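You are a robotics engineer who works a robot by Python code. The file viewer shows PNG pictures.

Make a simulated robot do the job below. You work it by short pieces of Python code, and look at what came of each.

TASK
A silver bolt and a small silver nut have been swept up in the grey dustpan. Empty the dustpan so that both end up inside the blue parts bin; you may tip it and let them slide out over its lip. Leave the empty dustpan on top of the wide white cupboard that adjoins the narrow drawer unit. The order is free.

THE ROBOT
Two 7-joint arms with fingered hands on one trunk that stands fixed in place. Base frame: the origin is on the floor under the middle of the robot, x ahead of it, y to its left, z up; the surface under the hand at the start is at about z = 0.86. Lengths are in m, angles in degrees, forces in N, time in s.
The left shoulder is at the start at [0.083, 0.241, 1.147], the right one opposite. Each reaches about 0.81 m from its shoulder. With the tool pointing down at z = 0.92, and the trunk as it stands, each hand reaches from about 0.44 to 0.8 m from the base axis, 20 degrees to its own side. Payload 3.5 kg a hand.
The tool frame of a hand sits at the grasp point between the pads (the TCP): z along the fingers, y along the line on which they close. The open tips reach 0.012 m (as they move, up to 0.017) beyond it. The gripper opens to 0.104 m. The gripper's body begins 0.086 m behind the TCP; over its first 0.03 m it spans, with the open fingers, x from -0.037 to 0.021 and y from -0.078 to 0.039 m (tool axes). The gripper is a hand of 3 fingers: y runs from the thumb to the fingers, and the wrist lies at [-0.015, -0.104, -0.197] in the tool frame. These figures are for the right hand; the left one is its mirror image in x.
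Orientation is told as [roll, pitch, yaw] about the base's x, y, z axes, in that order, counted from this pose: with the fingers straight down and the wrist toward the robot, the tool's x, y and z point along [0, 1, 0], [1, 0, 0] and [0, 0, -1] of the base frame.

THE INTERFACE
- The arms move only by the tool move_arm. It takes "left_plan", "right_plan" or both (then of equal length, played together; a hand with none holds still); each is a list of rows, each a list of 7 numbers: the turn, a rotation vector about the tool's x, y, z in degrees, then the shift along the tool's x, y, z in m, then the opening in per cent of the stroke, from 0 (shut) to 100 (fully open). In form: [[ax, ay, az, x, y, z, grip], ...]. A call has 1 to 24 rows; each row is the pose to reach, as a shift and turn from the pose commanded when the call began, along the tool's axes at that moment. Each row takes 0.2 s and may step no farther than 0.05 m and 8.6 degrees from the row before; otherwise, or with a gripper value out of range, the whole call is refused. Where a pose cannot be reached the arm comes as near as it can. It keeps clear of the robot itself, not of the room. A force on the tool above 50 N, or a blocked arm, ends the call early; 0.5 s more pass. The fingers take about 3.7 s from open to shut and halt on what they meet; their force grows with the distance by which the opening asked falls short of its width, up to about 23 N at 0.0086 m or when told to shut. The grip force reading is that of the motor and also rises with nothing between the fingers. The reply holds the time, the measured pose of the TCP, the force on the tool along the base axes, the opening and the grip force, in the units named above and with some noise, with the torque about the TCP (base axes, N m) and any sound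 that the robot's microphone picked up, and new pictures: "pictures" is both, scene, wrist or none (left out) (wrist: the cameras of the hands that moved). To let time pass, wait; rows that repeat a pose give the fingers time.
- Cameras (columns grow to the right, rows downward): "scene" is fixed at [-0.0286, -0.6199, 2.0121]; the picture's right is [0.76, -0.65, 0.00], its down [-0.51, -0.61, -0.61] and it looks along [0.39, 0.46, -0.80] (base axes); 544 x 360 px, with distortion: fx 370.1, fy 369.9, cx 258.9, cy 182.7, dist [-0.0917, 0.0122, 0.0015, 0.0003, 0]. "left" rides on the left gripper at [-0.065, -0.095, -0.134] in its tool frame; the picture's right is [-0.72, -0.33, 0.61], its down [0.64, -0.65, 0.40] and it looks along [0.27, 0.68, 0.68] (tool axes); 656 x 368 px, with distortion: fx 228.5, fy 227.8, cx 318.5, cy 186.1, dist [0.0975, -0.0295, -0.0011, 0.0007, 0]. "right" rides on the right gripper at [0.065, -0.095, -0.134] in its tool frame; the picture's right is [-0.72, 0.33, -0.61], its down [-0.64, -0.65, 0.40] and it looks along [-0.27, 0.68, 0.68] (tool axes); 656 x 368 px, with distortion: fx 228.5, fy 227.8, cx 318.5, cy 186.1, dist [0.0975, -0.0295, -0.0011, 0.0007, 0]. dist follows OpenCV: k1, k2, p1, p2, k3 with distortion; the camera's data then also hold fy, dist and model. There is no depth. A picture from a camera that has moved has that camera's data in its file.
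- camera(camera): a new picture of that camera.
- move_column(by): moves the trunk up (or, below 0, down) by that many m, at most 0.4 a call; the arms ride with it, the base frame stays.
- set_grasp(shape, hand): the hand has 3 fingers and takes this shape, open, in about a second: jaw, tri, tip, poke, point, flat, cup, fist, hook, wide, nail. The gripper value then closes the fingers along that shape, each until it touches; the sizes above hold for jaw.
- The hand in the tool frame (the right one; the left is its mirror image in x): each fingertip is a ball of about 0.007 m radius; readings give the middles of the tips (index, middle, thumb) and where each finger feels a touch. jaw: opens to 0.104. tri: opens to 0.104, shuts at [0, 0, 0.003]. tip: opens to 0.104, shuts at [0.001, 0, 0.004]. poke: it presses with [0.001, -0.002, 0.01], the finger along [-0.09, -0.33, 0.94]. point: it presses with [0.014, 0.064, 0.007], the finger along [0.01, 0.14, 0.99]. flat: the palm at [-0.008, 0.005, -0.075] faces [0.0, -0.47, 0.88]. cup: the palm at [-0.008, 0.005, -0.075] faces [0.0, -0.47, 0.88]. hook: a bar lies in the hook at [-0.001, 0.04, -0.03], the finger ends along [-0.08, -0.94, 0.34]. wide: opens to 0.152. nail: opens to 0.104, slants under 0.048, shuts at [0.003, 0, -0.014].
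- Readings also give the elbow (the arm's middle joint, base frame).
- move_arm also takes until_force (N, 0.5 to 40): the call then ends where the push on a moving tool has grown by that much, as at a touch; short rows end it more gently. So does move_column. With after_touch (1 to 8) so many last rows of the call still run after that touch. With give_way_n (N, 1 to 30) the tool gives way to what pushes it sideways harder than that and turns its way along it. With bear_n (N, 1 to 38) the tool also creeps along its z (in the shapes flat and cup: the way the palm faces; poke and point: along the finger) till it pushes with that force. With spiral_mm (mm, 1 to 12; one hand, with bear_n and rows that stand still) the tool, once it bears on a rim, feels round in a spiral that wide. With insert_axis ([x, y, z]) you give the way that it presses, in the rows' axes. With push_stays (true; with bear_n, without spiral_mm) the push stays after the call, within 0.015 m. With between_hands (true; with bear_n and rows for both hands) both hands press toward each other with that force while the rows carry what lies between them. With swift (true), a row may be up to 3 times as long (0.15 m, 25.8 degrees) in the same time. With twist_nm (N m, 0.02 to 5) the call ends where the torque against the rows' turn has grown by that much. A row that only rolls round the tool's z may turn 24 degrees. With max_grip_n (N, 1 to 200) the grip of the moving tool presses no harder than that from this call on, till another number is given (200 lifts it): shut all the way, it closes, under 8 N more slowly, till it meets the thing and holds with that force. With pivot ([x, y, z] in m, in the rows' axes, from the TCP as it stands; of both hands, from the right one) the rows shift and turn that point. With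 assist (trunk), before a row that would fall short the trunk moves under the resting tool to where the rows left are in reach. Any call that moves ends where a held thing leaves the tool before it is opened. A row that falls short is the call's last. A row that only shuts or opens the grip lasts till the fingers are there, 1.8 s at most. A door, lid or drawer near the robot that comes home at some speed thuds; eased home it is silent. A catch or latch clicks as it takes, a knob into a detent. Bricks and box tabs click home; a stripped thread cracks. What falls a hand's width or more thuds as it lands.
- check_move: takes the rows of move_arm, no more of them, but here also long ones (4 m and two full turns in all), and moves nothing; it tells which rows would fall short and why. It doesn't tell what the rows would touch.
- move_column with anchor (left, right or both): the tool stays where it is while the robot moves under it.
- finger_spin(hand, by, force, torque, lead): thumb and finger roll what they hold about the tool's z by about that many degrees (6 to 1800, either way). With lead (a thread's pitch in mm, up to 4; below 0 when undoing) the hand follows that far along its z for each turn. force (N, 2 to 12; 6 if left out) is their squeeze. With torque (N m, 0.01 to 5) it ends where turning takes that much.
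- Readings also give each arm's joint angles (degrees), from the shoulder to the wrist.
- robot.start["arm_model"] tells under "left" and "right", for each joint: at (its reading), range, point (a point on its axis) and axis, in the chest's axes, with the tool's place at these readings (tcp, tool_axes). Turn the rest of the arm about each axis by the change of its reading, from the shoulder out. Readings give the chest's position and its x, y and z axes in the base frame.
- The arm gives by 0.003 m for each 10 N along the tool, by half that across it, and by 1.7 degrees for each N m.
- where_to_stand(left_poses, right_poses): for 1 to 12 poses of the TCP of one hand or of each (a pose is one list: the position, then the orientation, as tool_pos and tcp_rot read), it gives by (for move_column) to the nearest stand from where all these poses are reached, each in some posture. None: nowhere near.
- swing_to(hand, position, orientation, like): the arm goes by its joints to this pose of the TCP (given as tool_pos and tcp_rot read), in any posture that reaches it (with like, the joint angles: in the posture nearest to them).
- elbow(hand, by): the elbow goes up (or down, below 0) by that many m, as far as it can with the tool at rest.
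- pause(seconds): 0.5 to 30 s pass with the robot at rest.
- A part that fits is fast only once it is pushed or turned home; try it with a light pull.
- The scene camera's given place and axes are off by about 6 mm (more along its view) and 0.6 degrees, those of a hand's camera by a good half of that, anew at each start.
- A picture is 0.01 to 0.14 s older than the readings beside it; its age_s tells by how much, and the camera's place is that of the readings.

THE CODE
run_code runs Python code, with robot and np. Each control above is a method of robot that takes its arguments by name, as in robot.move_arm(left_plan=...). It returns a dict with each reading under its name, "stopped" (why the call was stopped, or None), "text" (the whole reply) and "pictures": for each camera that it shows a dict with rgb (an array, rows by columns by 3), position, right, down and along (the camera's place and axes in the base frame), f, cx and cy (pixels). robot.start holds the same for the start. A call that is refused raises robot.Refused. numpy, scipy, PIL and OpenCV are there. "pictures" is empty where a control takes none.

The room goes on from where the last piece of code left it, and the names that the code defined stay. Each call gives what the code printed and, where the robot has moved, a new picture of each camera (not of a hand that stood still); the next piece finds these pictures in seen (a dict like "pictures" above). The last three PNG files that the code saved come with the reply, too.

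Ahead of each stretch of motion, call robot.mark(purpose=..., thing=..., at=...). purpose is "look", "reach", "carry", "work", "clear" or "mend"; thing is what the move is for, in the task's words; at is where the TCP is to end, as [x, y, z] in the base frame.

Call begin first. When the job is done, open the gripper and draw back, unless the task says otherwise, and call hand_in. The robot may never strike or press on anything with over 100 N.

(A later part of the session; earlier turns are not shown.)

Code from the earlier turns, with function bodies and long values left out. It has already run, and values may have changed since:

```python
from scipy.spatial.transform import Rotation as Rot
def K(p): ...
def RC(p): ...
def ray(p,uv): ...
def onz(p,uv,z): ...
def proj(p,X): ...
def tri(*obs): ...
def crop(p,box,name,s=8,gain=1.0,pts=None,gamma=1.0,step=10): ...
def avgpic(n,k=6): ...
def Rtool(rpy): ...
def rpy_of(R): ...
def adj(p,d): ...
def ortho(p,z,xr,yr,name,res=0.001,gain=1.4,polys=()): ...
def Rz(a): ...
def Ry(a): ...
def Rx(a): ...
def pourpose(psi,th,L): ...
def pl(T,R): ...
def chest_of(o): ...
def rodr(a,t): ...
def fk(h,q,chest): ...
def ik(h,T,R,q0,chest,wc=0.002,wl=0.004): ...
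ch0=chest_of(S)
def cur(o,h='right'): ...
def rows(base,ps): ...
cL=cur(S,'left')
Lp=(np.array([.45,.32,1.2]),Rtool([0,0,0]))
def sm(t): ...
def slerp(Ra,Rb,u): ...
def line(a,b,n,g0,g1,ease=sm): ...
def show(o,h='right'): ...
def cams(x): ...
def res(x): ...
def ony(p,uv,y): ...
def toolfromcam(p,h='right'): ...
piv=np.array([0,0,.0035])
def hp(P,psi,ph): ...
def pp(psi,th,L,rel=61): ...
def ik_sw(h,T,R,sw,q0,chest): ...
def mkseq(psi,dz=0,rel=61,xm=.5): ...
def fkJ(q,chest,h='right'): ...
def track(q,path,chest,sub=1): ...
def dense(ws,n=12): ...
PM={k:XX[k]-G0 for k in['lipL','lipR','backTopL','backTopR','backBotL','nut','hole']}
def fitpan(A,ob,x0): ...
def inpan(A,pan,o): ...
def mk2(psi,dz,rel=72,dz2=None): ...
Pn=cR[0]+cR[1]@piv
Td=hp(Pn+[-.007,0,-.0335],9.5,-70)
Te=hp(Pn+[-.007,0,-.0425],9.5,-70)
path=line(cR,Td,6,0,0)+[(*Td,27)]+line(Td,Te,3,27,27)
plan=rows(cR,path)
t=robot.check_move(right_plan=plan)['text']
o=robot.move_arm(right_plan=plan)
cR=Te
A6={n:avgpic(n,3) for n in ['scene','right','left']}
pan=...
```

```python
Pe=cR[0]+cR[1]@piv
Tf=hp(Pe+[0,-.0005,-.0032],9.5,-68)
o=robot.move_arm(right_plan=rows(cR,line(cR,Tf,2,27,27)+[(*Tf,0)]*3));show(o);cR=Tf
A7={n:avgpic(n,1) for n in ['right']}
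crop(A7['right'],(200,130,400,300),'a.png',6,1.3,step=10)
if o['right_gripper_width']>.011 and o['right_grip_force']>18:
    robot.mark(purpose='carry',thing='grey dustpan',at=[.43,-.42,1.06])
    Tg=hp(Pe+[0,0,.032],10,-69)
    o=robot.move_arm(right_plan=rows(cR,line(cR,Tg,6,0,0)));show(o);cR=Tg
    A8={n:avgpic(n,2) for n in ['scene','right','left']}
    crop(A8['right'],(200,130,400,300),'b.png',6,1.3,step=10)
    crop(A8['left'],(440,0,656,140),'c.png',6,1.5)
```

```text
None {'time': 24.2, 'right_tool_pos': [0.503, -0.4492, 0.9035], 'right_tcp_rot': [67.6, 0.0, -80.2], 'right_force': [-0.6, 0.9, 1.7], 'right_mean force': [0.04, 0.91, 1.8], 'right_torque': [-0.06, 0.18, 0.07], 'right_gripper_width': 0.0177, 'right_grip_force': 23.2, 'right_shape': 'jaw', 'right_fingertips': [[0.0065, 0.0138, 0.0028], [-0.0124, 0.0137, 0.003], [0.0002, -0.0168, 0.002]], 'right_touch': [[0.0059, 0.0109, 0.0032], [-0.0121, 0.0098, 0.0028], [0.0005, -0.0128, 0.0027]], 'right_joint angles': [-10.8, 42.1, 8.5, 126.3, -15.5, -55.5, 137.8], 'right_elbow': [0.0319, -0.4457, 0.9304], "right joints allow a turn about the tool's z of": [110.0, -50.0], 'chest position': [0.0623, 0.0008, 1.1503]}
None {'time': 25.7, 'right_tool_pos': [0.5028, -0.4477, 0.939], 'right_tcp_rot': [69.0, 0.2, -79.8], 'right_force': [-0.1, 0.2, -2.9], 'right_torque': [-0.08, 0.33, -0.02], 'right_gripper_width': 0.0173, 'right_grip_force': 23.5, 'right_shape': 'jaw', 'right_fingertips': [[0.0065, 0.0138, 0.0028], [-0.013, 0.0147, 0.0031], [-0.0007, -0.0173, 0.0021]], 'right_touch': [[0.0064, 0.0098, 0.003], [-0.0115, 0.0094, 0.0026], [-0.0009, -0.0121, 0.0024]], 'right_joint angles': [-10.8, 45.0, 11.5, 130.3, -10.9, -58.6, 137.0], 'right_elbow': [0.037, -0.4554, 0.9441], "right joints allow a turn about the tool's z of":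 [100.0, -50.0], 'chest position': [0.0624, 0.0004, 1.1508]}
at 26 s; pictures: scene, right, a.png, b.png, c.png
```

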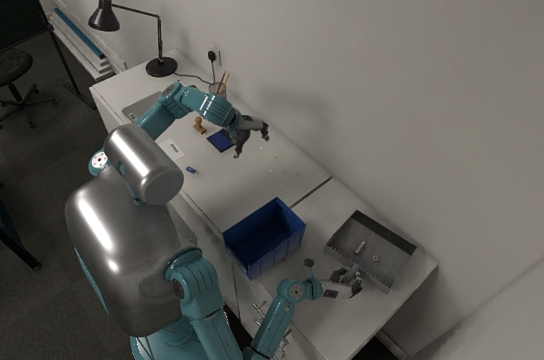

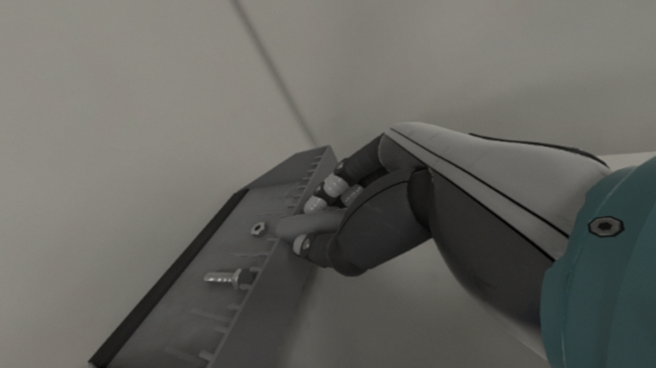

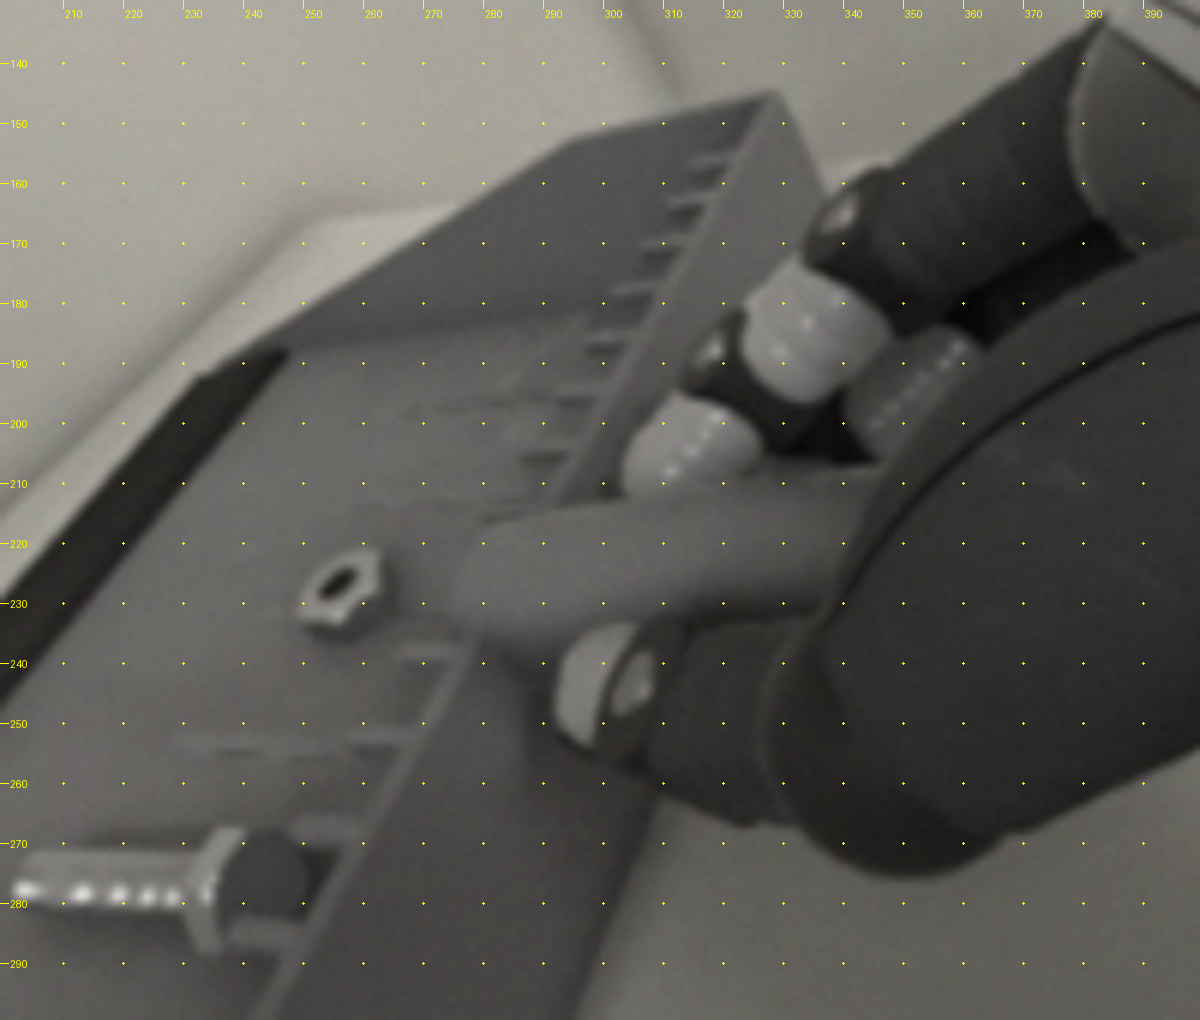

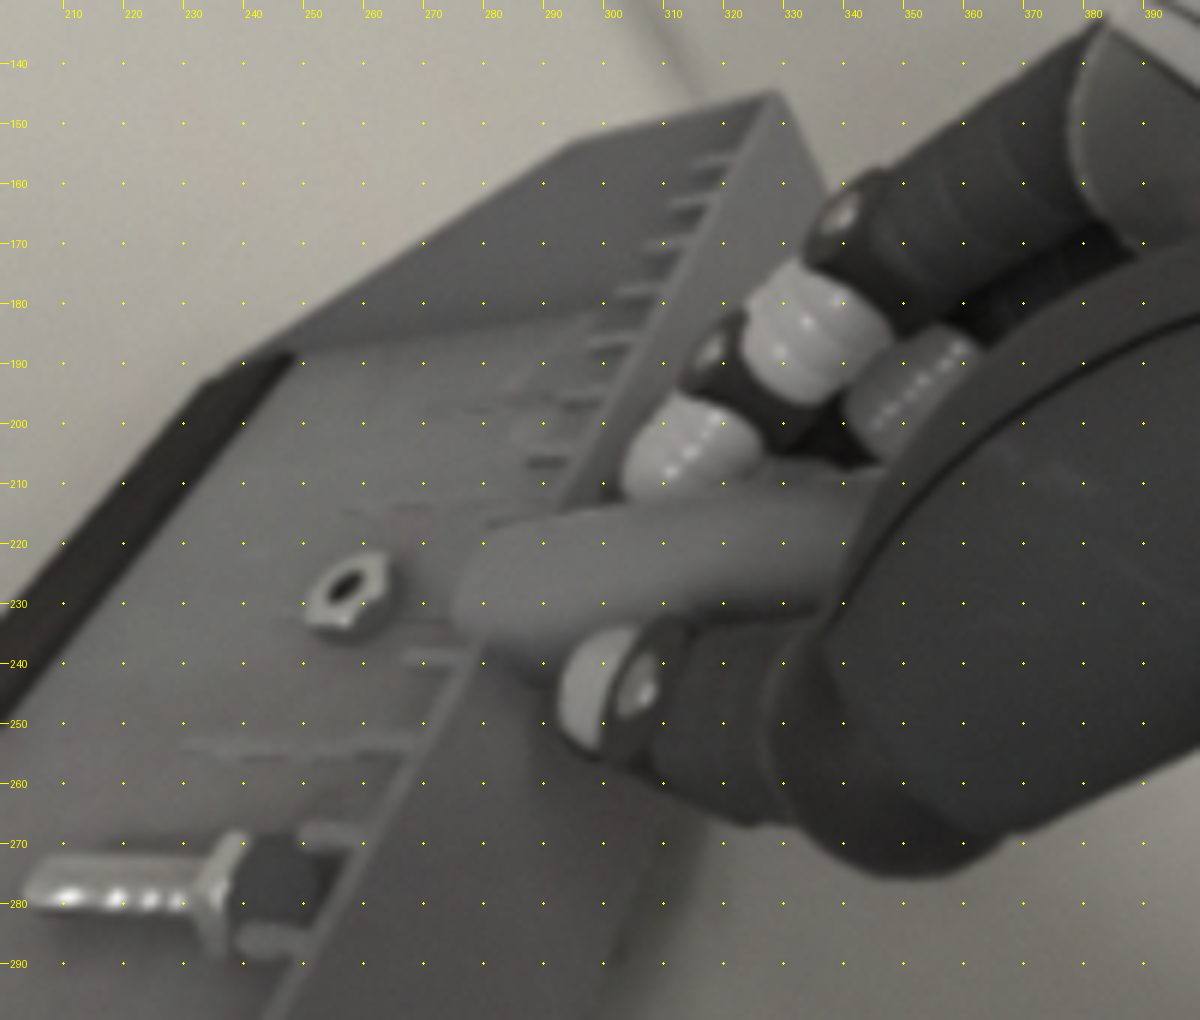

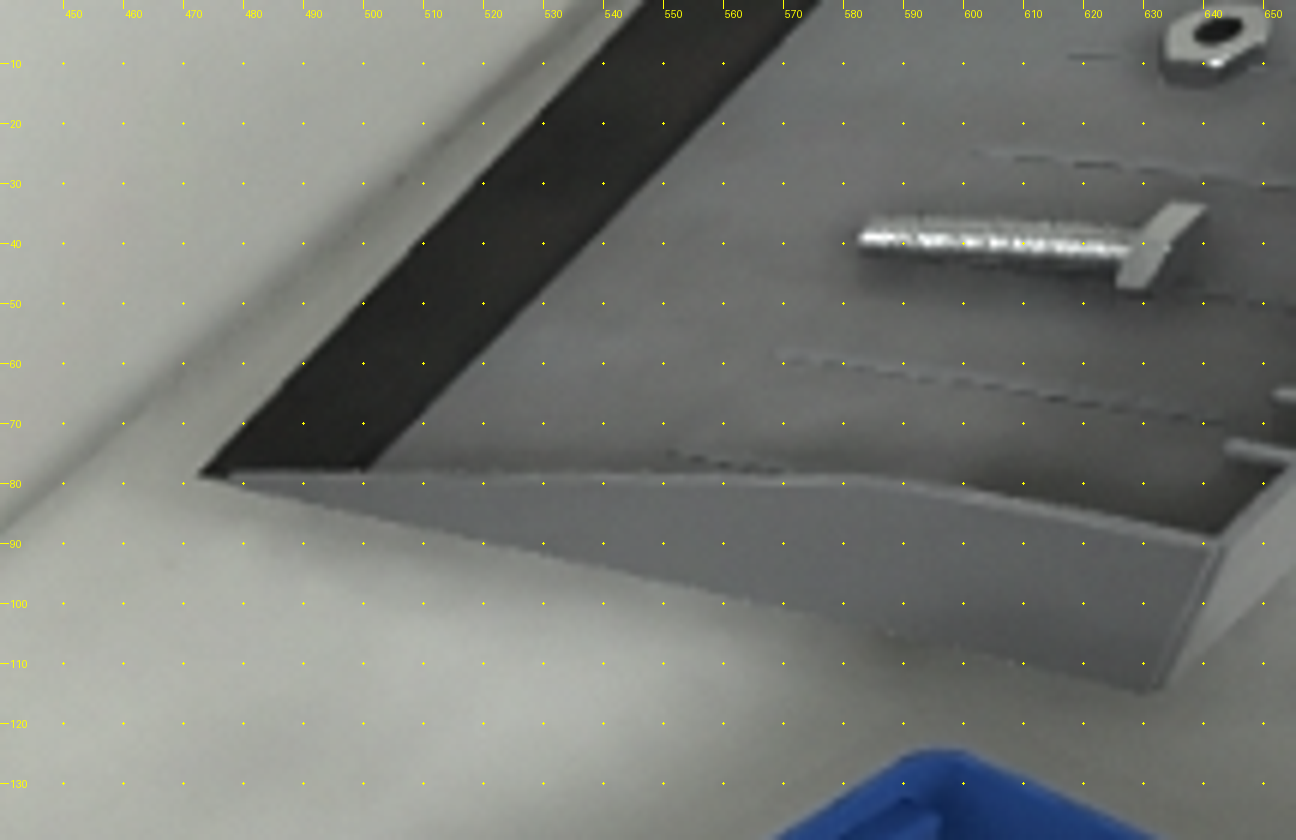

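```python
pan=fitpan(A8,[('r','lipR',(233,193.3)),('r','backTopR',(329.3,144.3)),('r','nut',(257,227.5)),('r','kinkR',(294.5,153.3)),('r','stripR',(249,188.3)),('l','lipL',(472,79)),('l','backTopL',(643.5,90.3)),('l','nut',(642.4,4.2)),('l','backBotL',(632,115))],[.51,-.448,.94,0,0,9])
pt,Rpt=inpan(A8,pan,o);print(pt)
lipc=(PM['lipL']+PM['lipR'])/2
def tool_for(P,Rp):
    Rt=Rp@Rpt.T;return np.array(P)-Rt@pt,Rt
def byG(P,psi,th): return tool_for(P,Rz(psi)@Ry(th))
def byL(L,psi,th):
    Rp=Rz(psi)@Ry(th);return tool_for(np.array(L)-Rp@lipc,Rp)
def panof(T,Rt): return T+Rt@pt,Rt@Rpt
grid=np.array([[x,y,-.0445] for x in np.linspace(.02,.233,15) for y in np.linspace(-.12,.12,17)])
def binclear(T,Rt):
    P,R=panof(T,Rt);X=P+grid@R.T;lo=np.array([.25,-.247,.86]);hi=np.array([.494,-.093,.991])
    return np.linalg.norm(np.maximum(0,np.maximum(lo-X,X-hi)),axis=1).min().round(3),X[:,0].max().round(3)
PSI=102;Lp0=np.array([.382,-.195,1.02])
Pend=panof(*byL(Lp0,PSI,0))[0];Ps,Rs=panof(*cR);print(Ps,Pend)
e0=Rot.from_matrix(Rs).as_euler('xyz',degrees=True)
def carry(n=24):
    out=[]
    for i in range(1,n+1):
        t=i/n;uz=sm(min(1,t/.45));uy=sm(max(0,(t-.1)/.9));ux=sm(t)
        P=Ps+(Pend-Ps)*[ux,uy,uz];th=e0[1]*(1-uy)
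        out.append(tool_for(P,Rz(e0[2]+(PSI-e0[2])*uy)@Ry(th)@Rx(e0[0]*(1-uz))))
    return out
path=carry();tr=track(o['right_joint angles'],path,ch0)
for v,x in zip(path,tr): print(v[0].round(3),binclear(*v),x[0].round(0),x[1].round(2))
print(robot.check_move(right_plan=rows(cR,[(*v,0) for v in path]))['text'])
rest=[byL([.382,-.195,1.005],PSI,20),byL([.382,-.195,1.005],PSI,38),byL([.38,0,1.02],118,38),byL([.375,.177,.95],135,30),byL([.375,.177,.866],135,25)]
print(robot.check_move(right_plan=rows(cR,[(*v,0) for v in path[1::2]+rest]),left_plan=rows(cL,[(*cL,100)]*13+[(*Lp,100)]*4))['text'])
```

```text
pan [ 0.5062 -0.4441  0.9414] [-0.2 -2.   9.7] rms 0.8
lips [ 0.7173 -0.2866  0.9049] [ 0.7568 -0.5228  0.9057]
tips in pan [[0.002, -0.0182, 0.004], [-0.0053, -0.019, -0.0141], [-0.0017, 0.0129, -0.0021]] rel [-67.2   0.5   0.6]
[ 0.00195933 -0.00440341  0.00272008]
[ 0.50545394 -0.443368    0.93861722] [ 0.43044272 -0.42265646  1.06409616]
[ 0.503 -0.448  0.941] (np.float64(0.076), np.float64(0.756)) [-11.  45.  12. 131. -11. -59. 137.] [ 0.04 -0.46  0.94]
[ 0.502 -0.448  0.949] (np.float64(0.076), np.float64(0.755)) [-11.  46.  12. 132.  -9. -60. 136.] [ 0.04 -0.46  0.95]
[ 0.5   -0.448  0.961] (np.float64(0.075), np.float64(0.753)) [-11.  47.  14. 133.  -7. -62. 136.] [ 0.04 -0.47  0.95]
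[ 0.498 -0.448  0.977] (np.float64(0.074), np.float64(0.753)) [-12.  49.  17. 135.  -3. -62. 135.] [ 0.04 -0.48  0.96]
[ 0.495 -0.448  0.994] (np.float64(0.072), np.float64(0.753)) [-14.  52.  22. 136.   2. -61. 134.] [ 0.03 -0.48  0.97]
[ 0.492 -0.447  1.011] (np.float64(0.067), np.float64(0.752)) [-18.  54.  28. 137.   9. -59. 132.] [ 0.03 -0.49  0.99]
[ 0.489 -0.446  1.028] (np.float64(0.061), np.float64(0.751)) [-22.  56.  36. 137.  17. -55. 128.] [ 0.02 -0.5   1.  ]
[ 0.485 -0.445  1.042] (np.float64(0.053), np.float64(0.749)) [-27.  57.  43. 136.  27. -50. 122.] [ 0.01 -0.51  1.02]
[ 0.481 -0.444  1.054] (np.float64(0.046), np.float64(0.744)) [-32.  59.  51. 134.  38. -44. 115.] [ 0.   -0.51  1.03]
[ 0.477 -0.443  1.061] (np.float64(0.039), np.float64(0.737)) [-38.  60.  57. 131.  50. -38. 105.] [-0.   -0.51  1.05]
[ 0.473 -0.442  1.063] (np.float64(0.032), np.float64(0.727)) [-44.  61.  62. 127.  65. -31.  92.] [-0.01 -0.52  1.06]
[ 0.469 -0.44   1.063] (np.float64(0.031), np.float64(0.714)) [-50.  63.  67. 123.  85. -27.  72.] [-0.01 -0.52  1.08]
[ 0.465 -0.438  1.063] (np.float64(0.031), np.float64(0.697)) [-51.  64.  67. 118. 105. -29.  52.] [-0.01 -0.52  1.08]
[ 0.461 -0.437  1.063] (np.float64(0.031), np.float64(0.677)) [-46.  65.  64. 113. 118. -36.  37.] [ 0.   -0.53  1.08]
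[ 0.457 -0.435  1.063] (np.float64(0.03), np.float64(0.655)) [-41.  67.  61. 108. 126. -43.  27.] [ 0.02 -0.53  1.08]
[ 0.453 -0.433  1.063] (np.float64(0.03), np.float64(0.632)) [-38.  69.  58. 102. 133. -49.  19.] [ 0.03 -0.53  1.08]
[ 0.45  -0.432  1.063] (np.float64(0.03), np.float64(0.608)) [-35.  72.  55.  98. 138. -55.  13.] [ 0.04 -0.53  1.08]
[ 0.446 -0.43   1.063] (np.float64(0.03), np.float64(0.584)) [-33.  75.  51.  93. 143. -60.   7.] [ 0.06 -0.54  1.09]
[ 0.443 -0.429  1.063] (np.float64(0.029), np.float64(0.561)) [-31.  78.  48.  89. 148. -65.   2.] [ 0.07 -0.54  1.1 ]
[ 0.441 -0.427  1.063] (np.float64(0.029), np.float64(0.554)) [-30.  82.  44.  85. 152. -68.  -3.] [ 0.08 -0.54  1.12]
[ 0.438 -0.426  1.063] (np.float64(0.029), np.float64(0.55)) [-30.  85.  42.  82. 156. -71.  -7.] [ 0.09 -0.54  1.13]
[ 0.437 -0.426  1.063] (np.float64(0.029), np.float64(0.547)) [-31.  87.  40.  80. 159. -74. -10.] [ 0.1  -0.54  1.14]
[ 0.436 -0.425  1.063] (np.float64(0.029), np.float64(0.544)) [-31.  89.  39.  78. 161. -75. -12.] [ 0.11 -0.54  1.14]
[ 0.435 -0.425  1.063] (np.float64(0.029), np.float64(0.544)) [-32.  89.  38.  78. 162. -76. -13.] [ 0.11 -0.54  1.14]
every row is in reach
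right fingertips at the last pose, as now bent (base frame): [[0.448, -0.417, 1.069], [0.45, -0.423, 1.052], [0.418, -0.427, 1.063]]
every row is in reach
left fingertips at the last pose, as now bent (base frame): [[0.508, 0.315, 1.197], [0.509, 0.332, 1.196], [0.391, 0.321, 1.198]]
right fingertips at the last pose, as now bent (base frame): [[0.52, 0.057, 1.009], [0.53, 0.048, 0.997], [0.502, 0.03, 1.005]]
at 26 s; pictures: scene
```

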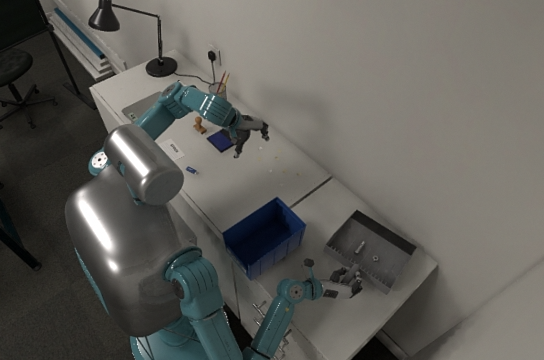

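```python
def carry(n=24):
    out=[]
    for i in range(1,n+1):
        t=i/n;uz=sm(min(1,t/.45));tt=max(0,(t-.08)/.92);uy=.7*sm(tt)+.3*tt;ux=sm(t)
        P=Ps+(Pend-Ps)*[ux,uy,uz]
        out.append(tool_for(P,Rz(e0[2]+(PSI-e0[2])*uy)@Ry(e0[1])@Rx(e0[0]*(1-uz))))
    return out
path=carry();print(min(binclear(*v)[0] for v in path))
plan=rows(cR,[(*v,0) for v in path]);t=robot.check_move(right_plan=plan)['text'];print(t)
if t.startswith('every'):
    robot.mark(purpose='carry',thing='grey dustpan',at=path[-1][0].round(3).tolist())
    o=robot.move_arm(right_plan=plan);print(o['text']);cR=path[-1]
    A9={n:avgpic(n,2) for n in ['scene','right','left']}
    crop(A9['right'],(60,120,400,368),'a.png',5,1.3,step=10)
    crop(A9['scene'],(200,170,370,330),'b.png',7,1.4)
    crop(A9['left'],(400,60,656,368),'c.png',4,1.5)
```

```text
0.033
every row is in reach
right fingertips at the last pose, as now bent (base frame): [[0.448, -0.417, 1.069], [0.45, -0.423, 1.052], [0.418, -0.427, 1.063]]
time: 31.0
left_tool_pos: [0.4622, -0.0045, 1.1813]
left_tcp_rot: [0.0, 0.0, 0.0]
left_force: [0.4, 0.8, 0.1]
left_torque: [0.0, -0.01, 0.03]
left_gripper_width: 0.1034
left_grip_force: 0.1
left_shape: jaw
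left_fingertips: [[-0.0062, 0.0578, 0.0031], [0.0111, 0.0591, 0.004], [-0.0007, -0.0591, 0.002]]
left_joint angles: [117.6, 8.2, -62.6, 97.3, 71.8, -115.4, 80.2]
left_elbow: [0.367, 0.2578, 1.2457]
right_tool_pos: [0.4364, -0.4255, 1.065]
right_tcp_rot: [69.0, 0.2, 12.8]
right_force: [0.4, -0.5, -3.4]
right_torque: [-0.3, -0.11, -0.01]
right_gripper_width: 0.0169
right_grip_force: 22.9
right_shape: jaw
right_fingertips: [[0.0053, 0.0145, 0.003], [-0.0106, 0.0154, 0.003], [-0.0007, -0.0173, 0.0021]]
right_touch: [[0.0052, 0.0099, 0.0031], [-0.0104, 0.0099, 0.0028], [-0.001, -0.0121, 0.0026]]
right_joint angles: [-15.0, 89.9, 21.1, 77.0, 164.5, -76.4, -13.0]
right_elbow: [0.1121, -0.539, 1.1438]
right joints allow a turn about the tool's z of: [120.0, -60.0]
trunk travel left (down, up): [-0.245, 0.509]
chest position: [0.064, -0.0003, 1.1478]
chest axes: [[0.984, 0.0, -0.1783], [0.0, 1.0, 0.0001], [0.1783, -0.0001, 0.984]]
at 31 s; pictures: scene, right, a.png, b.png, c.png
```

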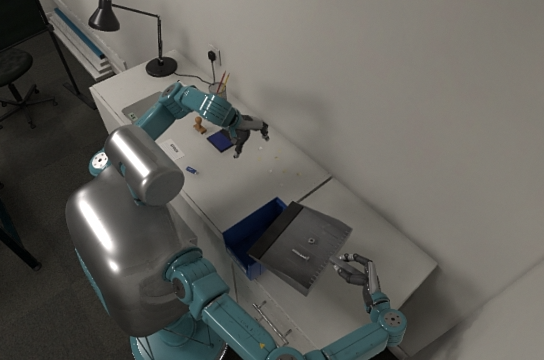

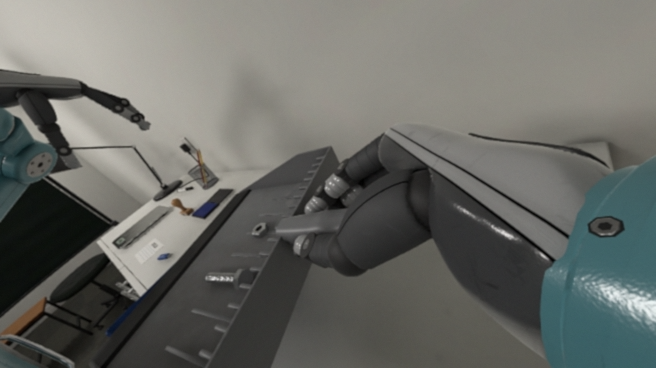

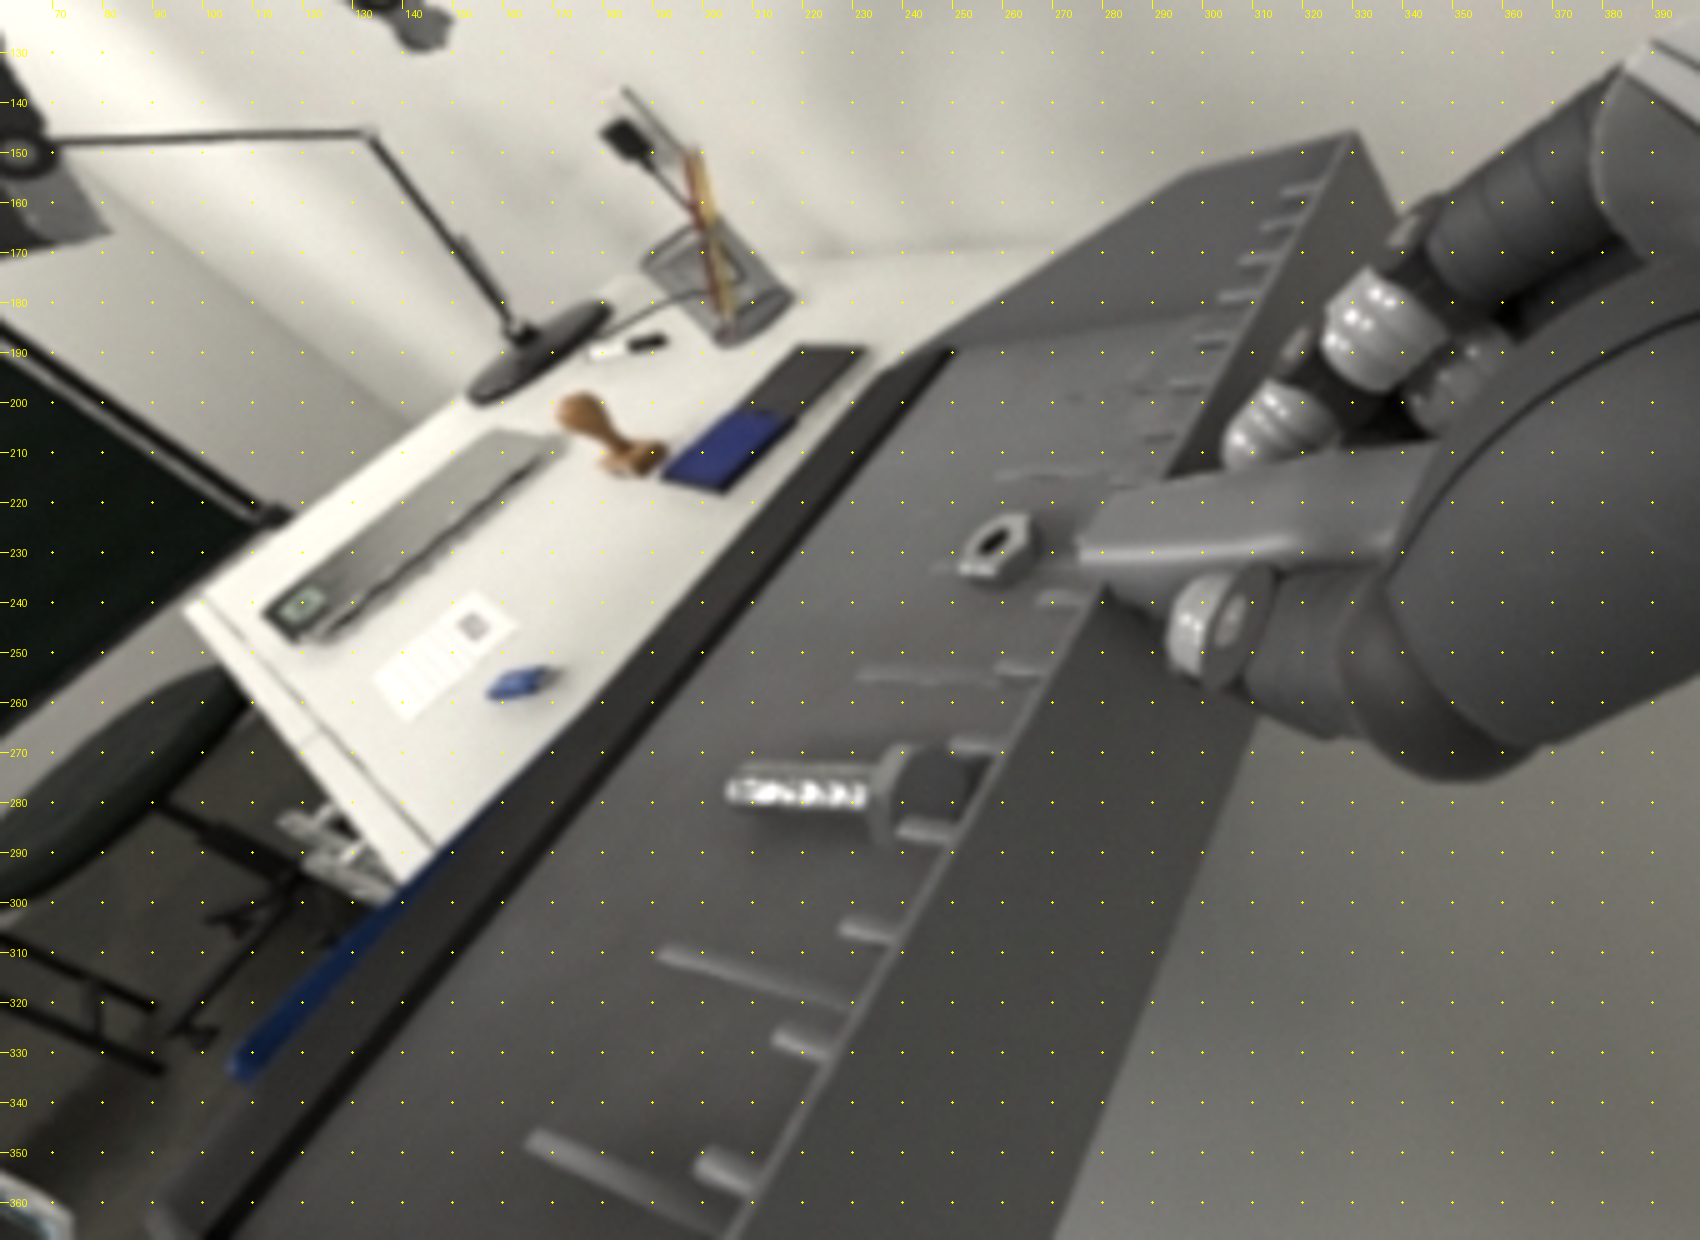

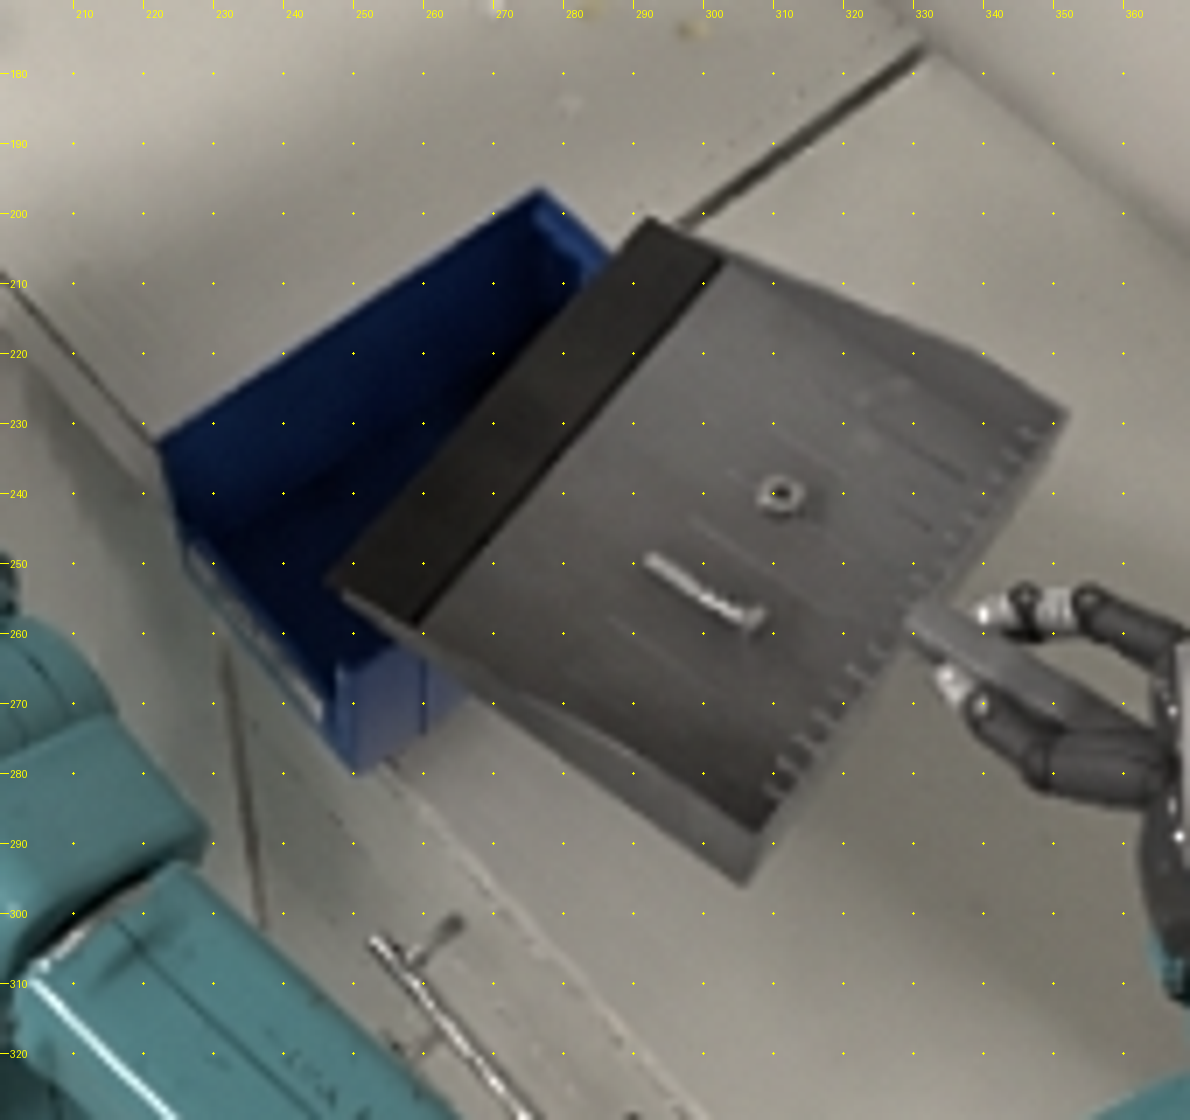

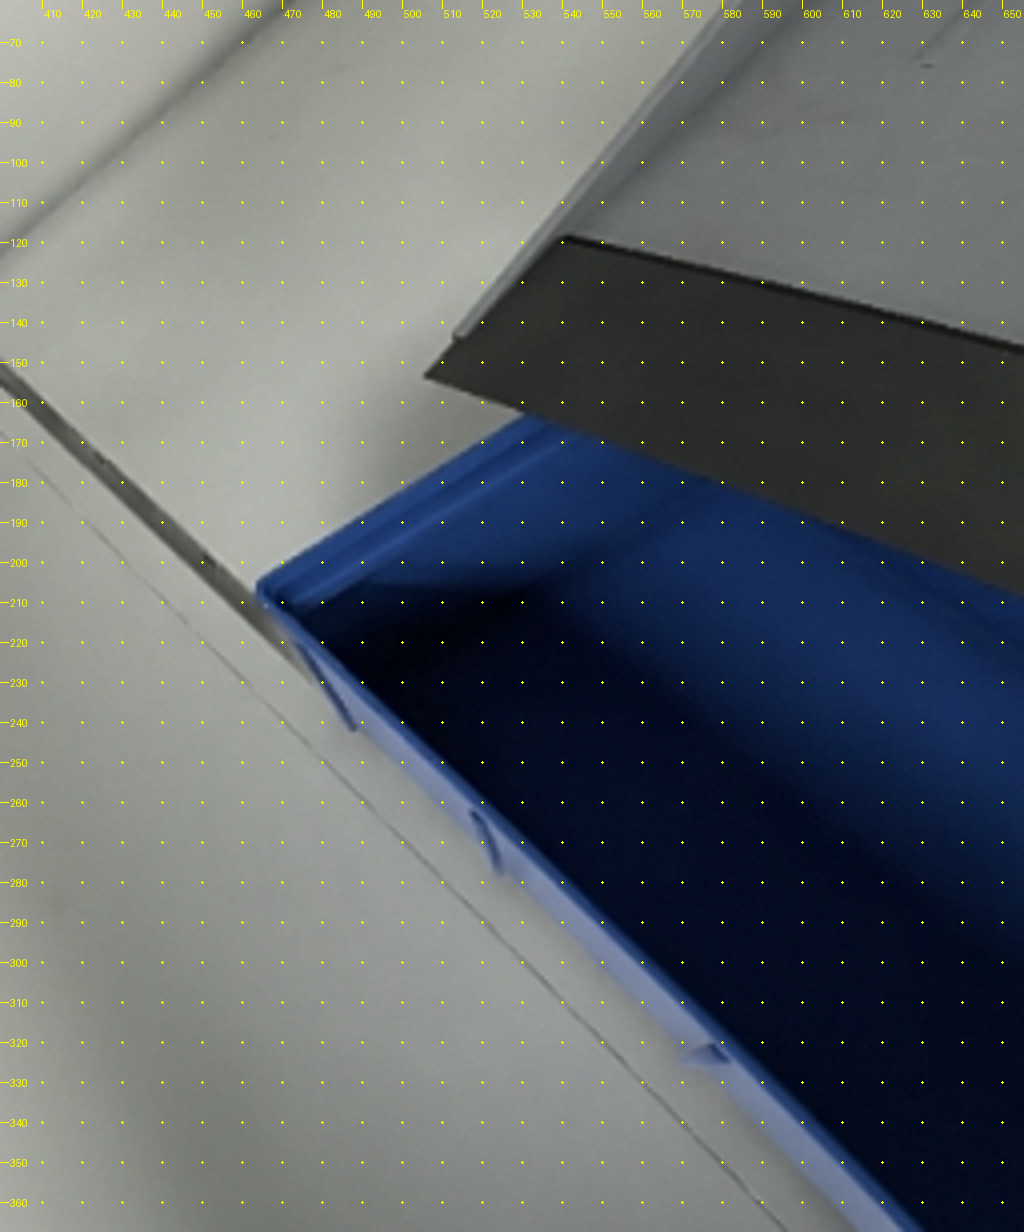

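```python
pan=fitpan(A9,[('r','lipR',(235,194.3)),('r','backTopR',(330.7,145.3)),('r','nut',(258.2,228)),('r','kinkR',(296,154.5)),('r','stripR',(250.7,189)),('s','lipR',(292.3,200.2)),('s','lipL',(245.7,252.7)),('s','nut',(311.2,239.9)),('s','backTopR',(352.6,228.3)),('s','backBotL',(306,296.5)),('l','lipR',(505,153.5))],[.43,-.42,1.06,0,0,102])
print(inpan(A9,pan,o)[0],panof(*cR)[0]+panof(*cR)[1]@lipc, pan[0]+pan[1]@lipc)
Ls=panof(*cR)[0]+panof(*cR)[1]@lipc;Le=np.array([.393,-.2,1.006])
def tilt(th0,th1,n,La,Lb,psi0,psi1,ease=sm):
    return [byL(La+(Lb-La)*sm(min(1,2.2*i/n)),psi0+(psi1-psi0)*sm(min(1,2.2*i/n)),th0+(th1-th0)*ease(i/n)) for i in range(1,n+1)]
for p1 in [102,99]:
  for th in [36,50,62]:
    path=tilt(e0[1],th,18,Ls,Le,PSI,p1)
    rest=[byL([.38,0,1.02],118,38),byL([.375,.177,.95],135,30),byL([.375,.177,.866],135,25)]
    print(p1,th,min(binclear(*v)[0] for v in path),robot.check_move(right_plan=rows(cR,[(*v,0) for v in path+rest]),left_plan=rows(cL,[(*cL,100)]*18+[(*Lp,100)]*3))['text'].split('\n')[0])
path=tilt(e0[1],62,24,Ls,Le,PSI,102)
for v,x in list(zip(path,track(o['right_joint angles'],path,ch0)))[1::2]: print(v[0].round(3),x[0].round(0),x[1].round(2),x[2].round(2))
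```

```text
pan [ 0.4358 -0.4191  1.0646] [  1.1  -1.6 102.3] rms 0.7
lips [ 0.268  -0.2159  1.0292] [ 0.5021 -0.1656  1.0248]
tips in pan [[0.0002, -0.0148, 0.0046], [-0.0059, -0.0159, -0.0101], [-0.0033, 0.0169, -0.001]] rel [-67.4  -0.7   0.5]
[ 0.00122388 -0.00033242  0.00466504] [ 0.38171772 -0.19370397  1.02744258] [ 0.38506373 -0.1907533   1.02697973]
102 36 0.015 every row is in reach
102 50 0.015 every row is in reach
102 62 0.015 every row is in reach
99 36 0.015 every row is in reach
99 50 0.015 every row is in reach
99 62 0.015 every row is in reach
[ 0.436 -0.425  1.067] [-15.  89.  22.  78. 162. -76. -12.] [ 0.11 -0.54  1.14] [ 0.38 -0.63  1.13]
[ 0.438 -0.423  1.076] [-12.  89.  24.  79. 157. -76.  -8.] [ 0.11 -0.54  1.14] [ 0.38 -0.63  1.15]
[ 0.44  -0.419  1.091] [-10.  89.  28.  82. 149. -76.  -4.] [ 0.11 -0.54  1.14] [ 0.38 -0.61  1.18]
[ 0.441 -0.41   1.112] [ -7.  89.  32.  86. 142. -76.   2.] [ 0.11 -0.54  1.15] [ 0.38 -0.59  1.22]
[ 0.439 -0.397  1.136] [ -4.  91.  35.  90. 135. -77.   8.] [ 0.11 -0.54  1.16] [ 0.37 -0.57  1.27]
[ 0.435 -0.378  1.162] [ -1.  95.  38.  96. 130. -77.  14.] [ 0.11 -0.54  1.18] [ 0.36 -0.53  1.31]
[ 0.431 -0.355  1.185] [  2. 100.  40. 100. 126. -77.  19.] [ 0.12 -0.53  1.21] [ 0.35 -0.48  1.35]
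[ 0.425 -0.331  1.205] [  3. 106.  41. 104. 124. -76.  24.] [ 0.12 -0.53  1.25] [ 0.34 -0.44  1.38]
[ 0.42  -0.308  1.219] [  4. 112.  42. 107. 123. -76.  27.] [ 0.12 -0.51  1.28] [ 0.33 -0.39  1.41]
[ 0.416 -0.288  1.228] [  5. 117.  44. 109. 122. -75.  30.] [ 0.12 -0.5   1.3 ] [ 0.33 -0.36  1.42]
[ 0.414 -0.275  1.233] [  5. 121.  45. 110. 122. -75.  32.] [ 0.12 -0.49  1.32] [ 0.32 -0.33  1.43]
[ 0.412 -0.27   1.235] [  5. 122.  45. 110. 122. -75.  33.] [ 0.12 -0.48  1.32] [ 0.32 -0.32  1.43]
at 31 s; pictures: scene
```

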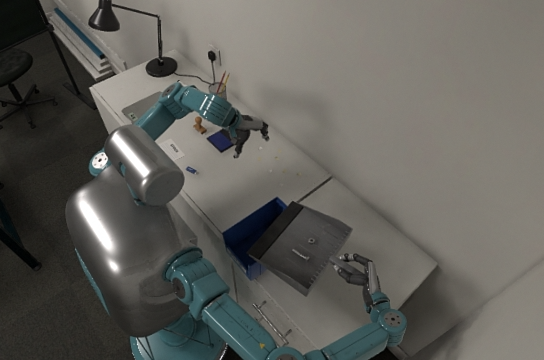

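```python
Le=np.array([.391,-.203,1.006])
ease=lambda t: sm(t**.75)
path=tilt(e0[1],36,22,Ls,Le,PSI,100,ease)
plan=rows(cR,[(*v,0) for v in path]);t=robot.check_move(right_plan=plan)['text'];print(t)
if t.startswith('every'):
    robot.mark(purpose='work',thing='grey dustpan',at=path[-1][0].round(3).tolist())
    o=robot.move_arm(right_plan=plan);print(o['text']);cR=path[-1]
    A={n:avgpic(n,2) for n in ['scene','right','left']}
    crop(A['right'],(60,120,400,368),'a.png',5,1.3,step=10)
    crop(A['scene'],(200,150,370,330),'b.png',6,1.4)
    crop(A['left'],(400,0,656,368),'c.png',3,1.5)
```

```text
every row is in reach
right fingertips at the last pose, as now bent (base frame): [[0.436, -0.357, 1.181], [0.44, -0.371, 1.173], [0.407, -0.368, 1.179]]
time: 35.6
left_tool_pos: [0.4625, -0.0045, 1.1809]
left_tcp_rot: [0.0, 0.0, 0.0]
left_force: [-0.1, -0.4, 0.8]
left_torque: [0.0, -0.03, -0.03]
left_gripper_width: 0.1034
left_grip_force: 0.1
left_shape: jaw
left_fingertips: [[-0.0062, 0.0578, 0.0031], [0.0111, 0.0591, 0.004], [-0.0007, -0.0591, 0.002]]
left_joint angles: [117.6, 8.2, -62.6, 97.3, 71.8, -115.4, 80.2]
left_elbow: [0.367, 0.2578, 1.2457]
right_tool_pos: [0.4231, -0.3643, 1.1806]
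right_tcp_rot: [31.3, 0.7, 10.4]
right_force: [-0.2, 0.0, -2.1]
right_torque: [-0.27, -0.03, 0.0]
right_gripper_width: 0.0169
right_grip_force: 23.0
right_shape: jaw
right_fingertips: [[0.0053, 0.0145, 0.003], [-0.0112, 0.0133, 0.003], [-0.0004, -0.0174, 0.0027]]
right_touch: [[0.0046, 0.0102, 0.0033], [-0.0103, 0.0103, 0.0029], [-0.0003, -0.0123, 0.0011]]
right_joint angles: [0.3, 95.7, 44.0, 100.5, 123.9, -79.8, 21.8]
right_elbow: [0.112, -0.5398, 1.1879]
right joints allow a turn about the tool's z of: [130.0, -90.0]
trunk travel left (down, up): [-0.242, 0.512]
chest position: [0.0643, -0.0003, 1.1478]
chest axes: [[0.9839, 0.0, -0.1786], [0.0, 1.0, 0.0001], [0.1786, -0.0001, 0.9839]]
heard: thud
at 36 s; pictures: scene, right, a.png, b.png, c.png
```

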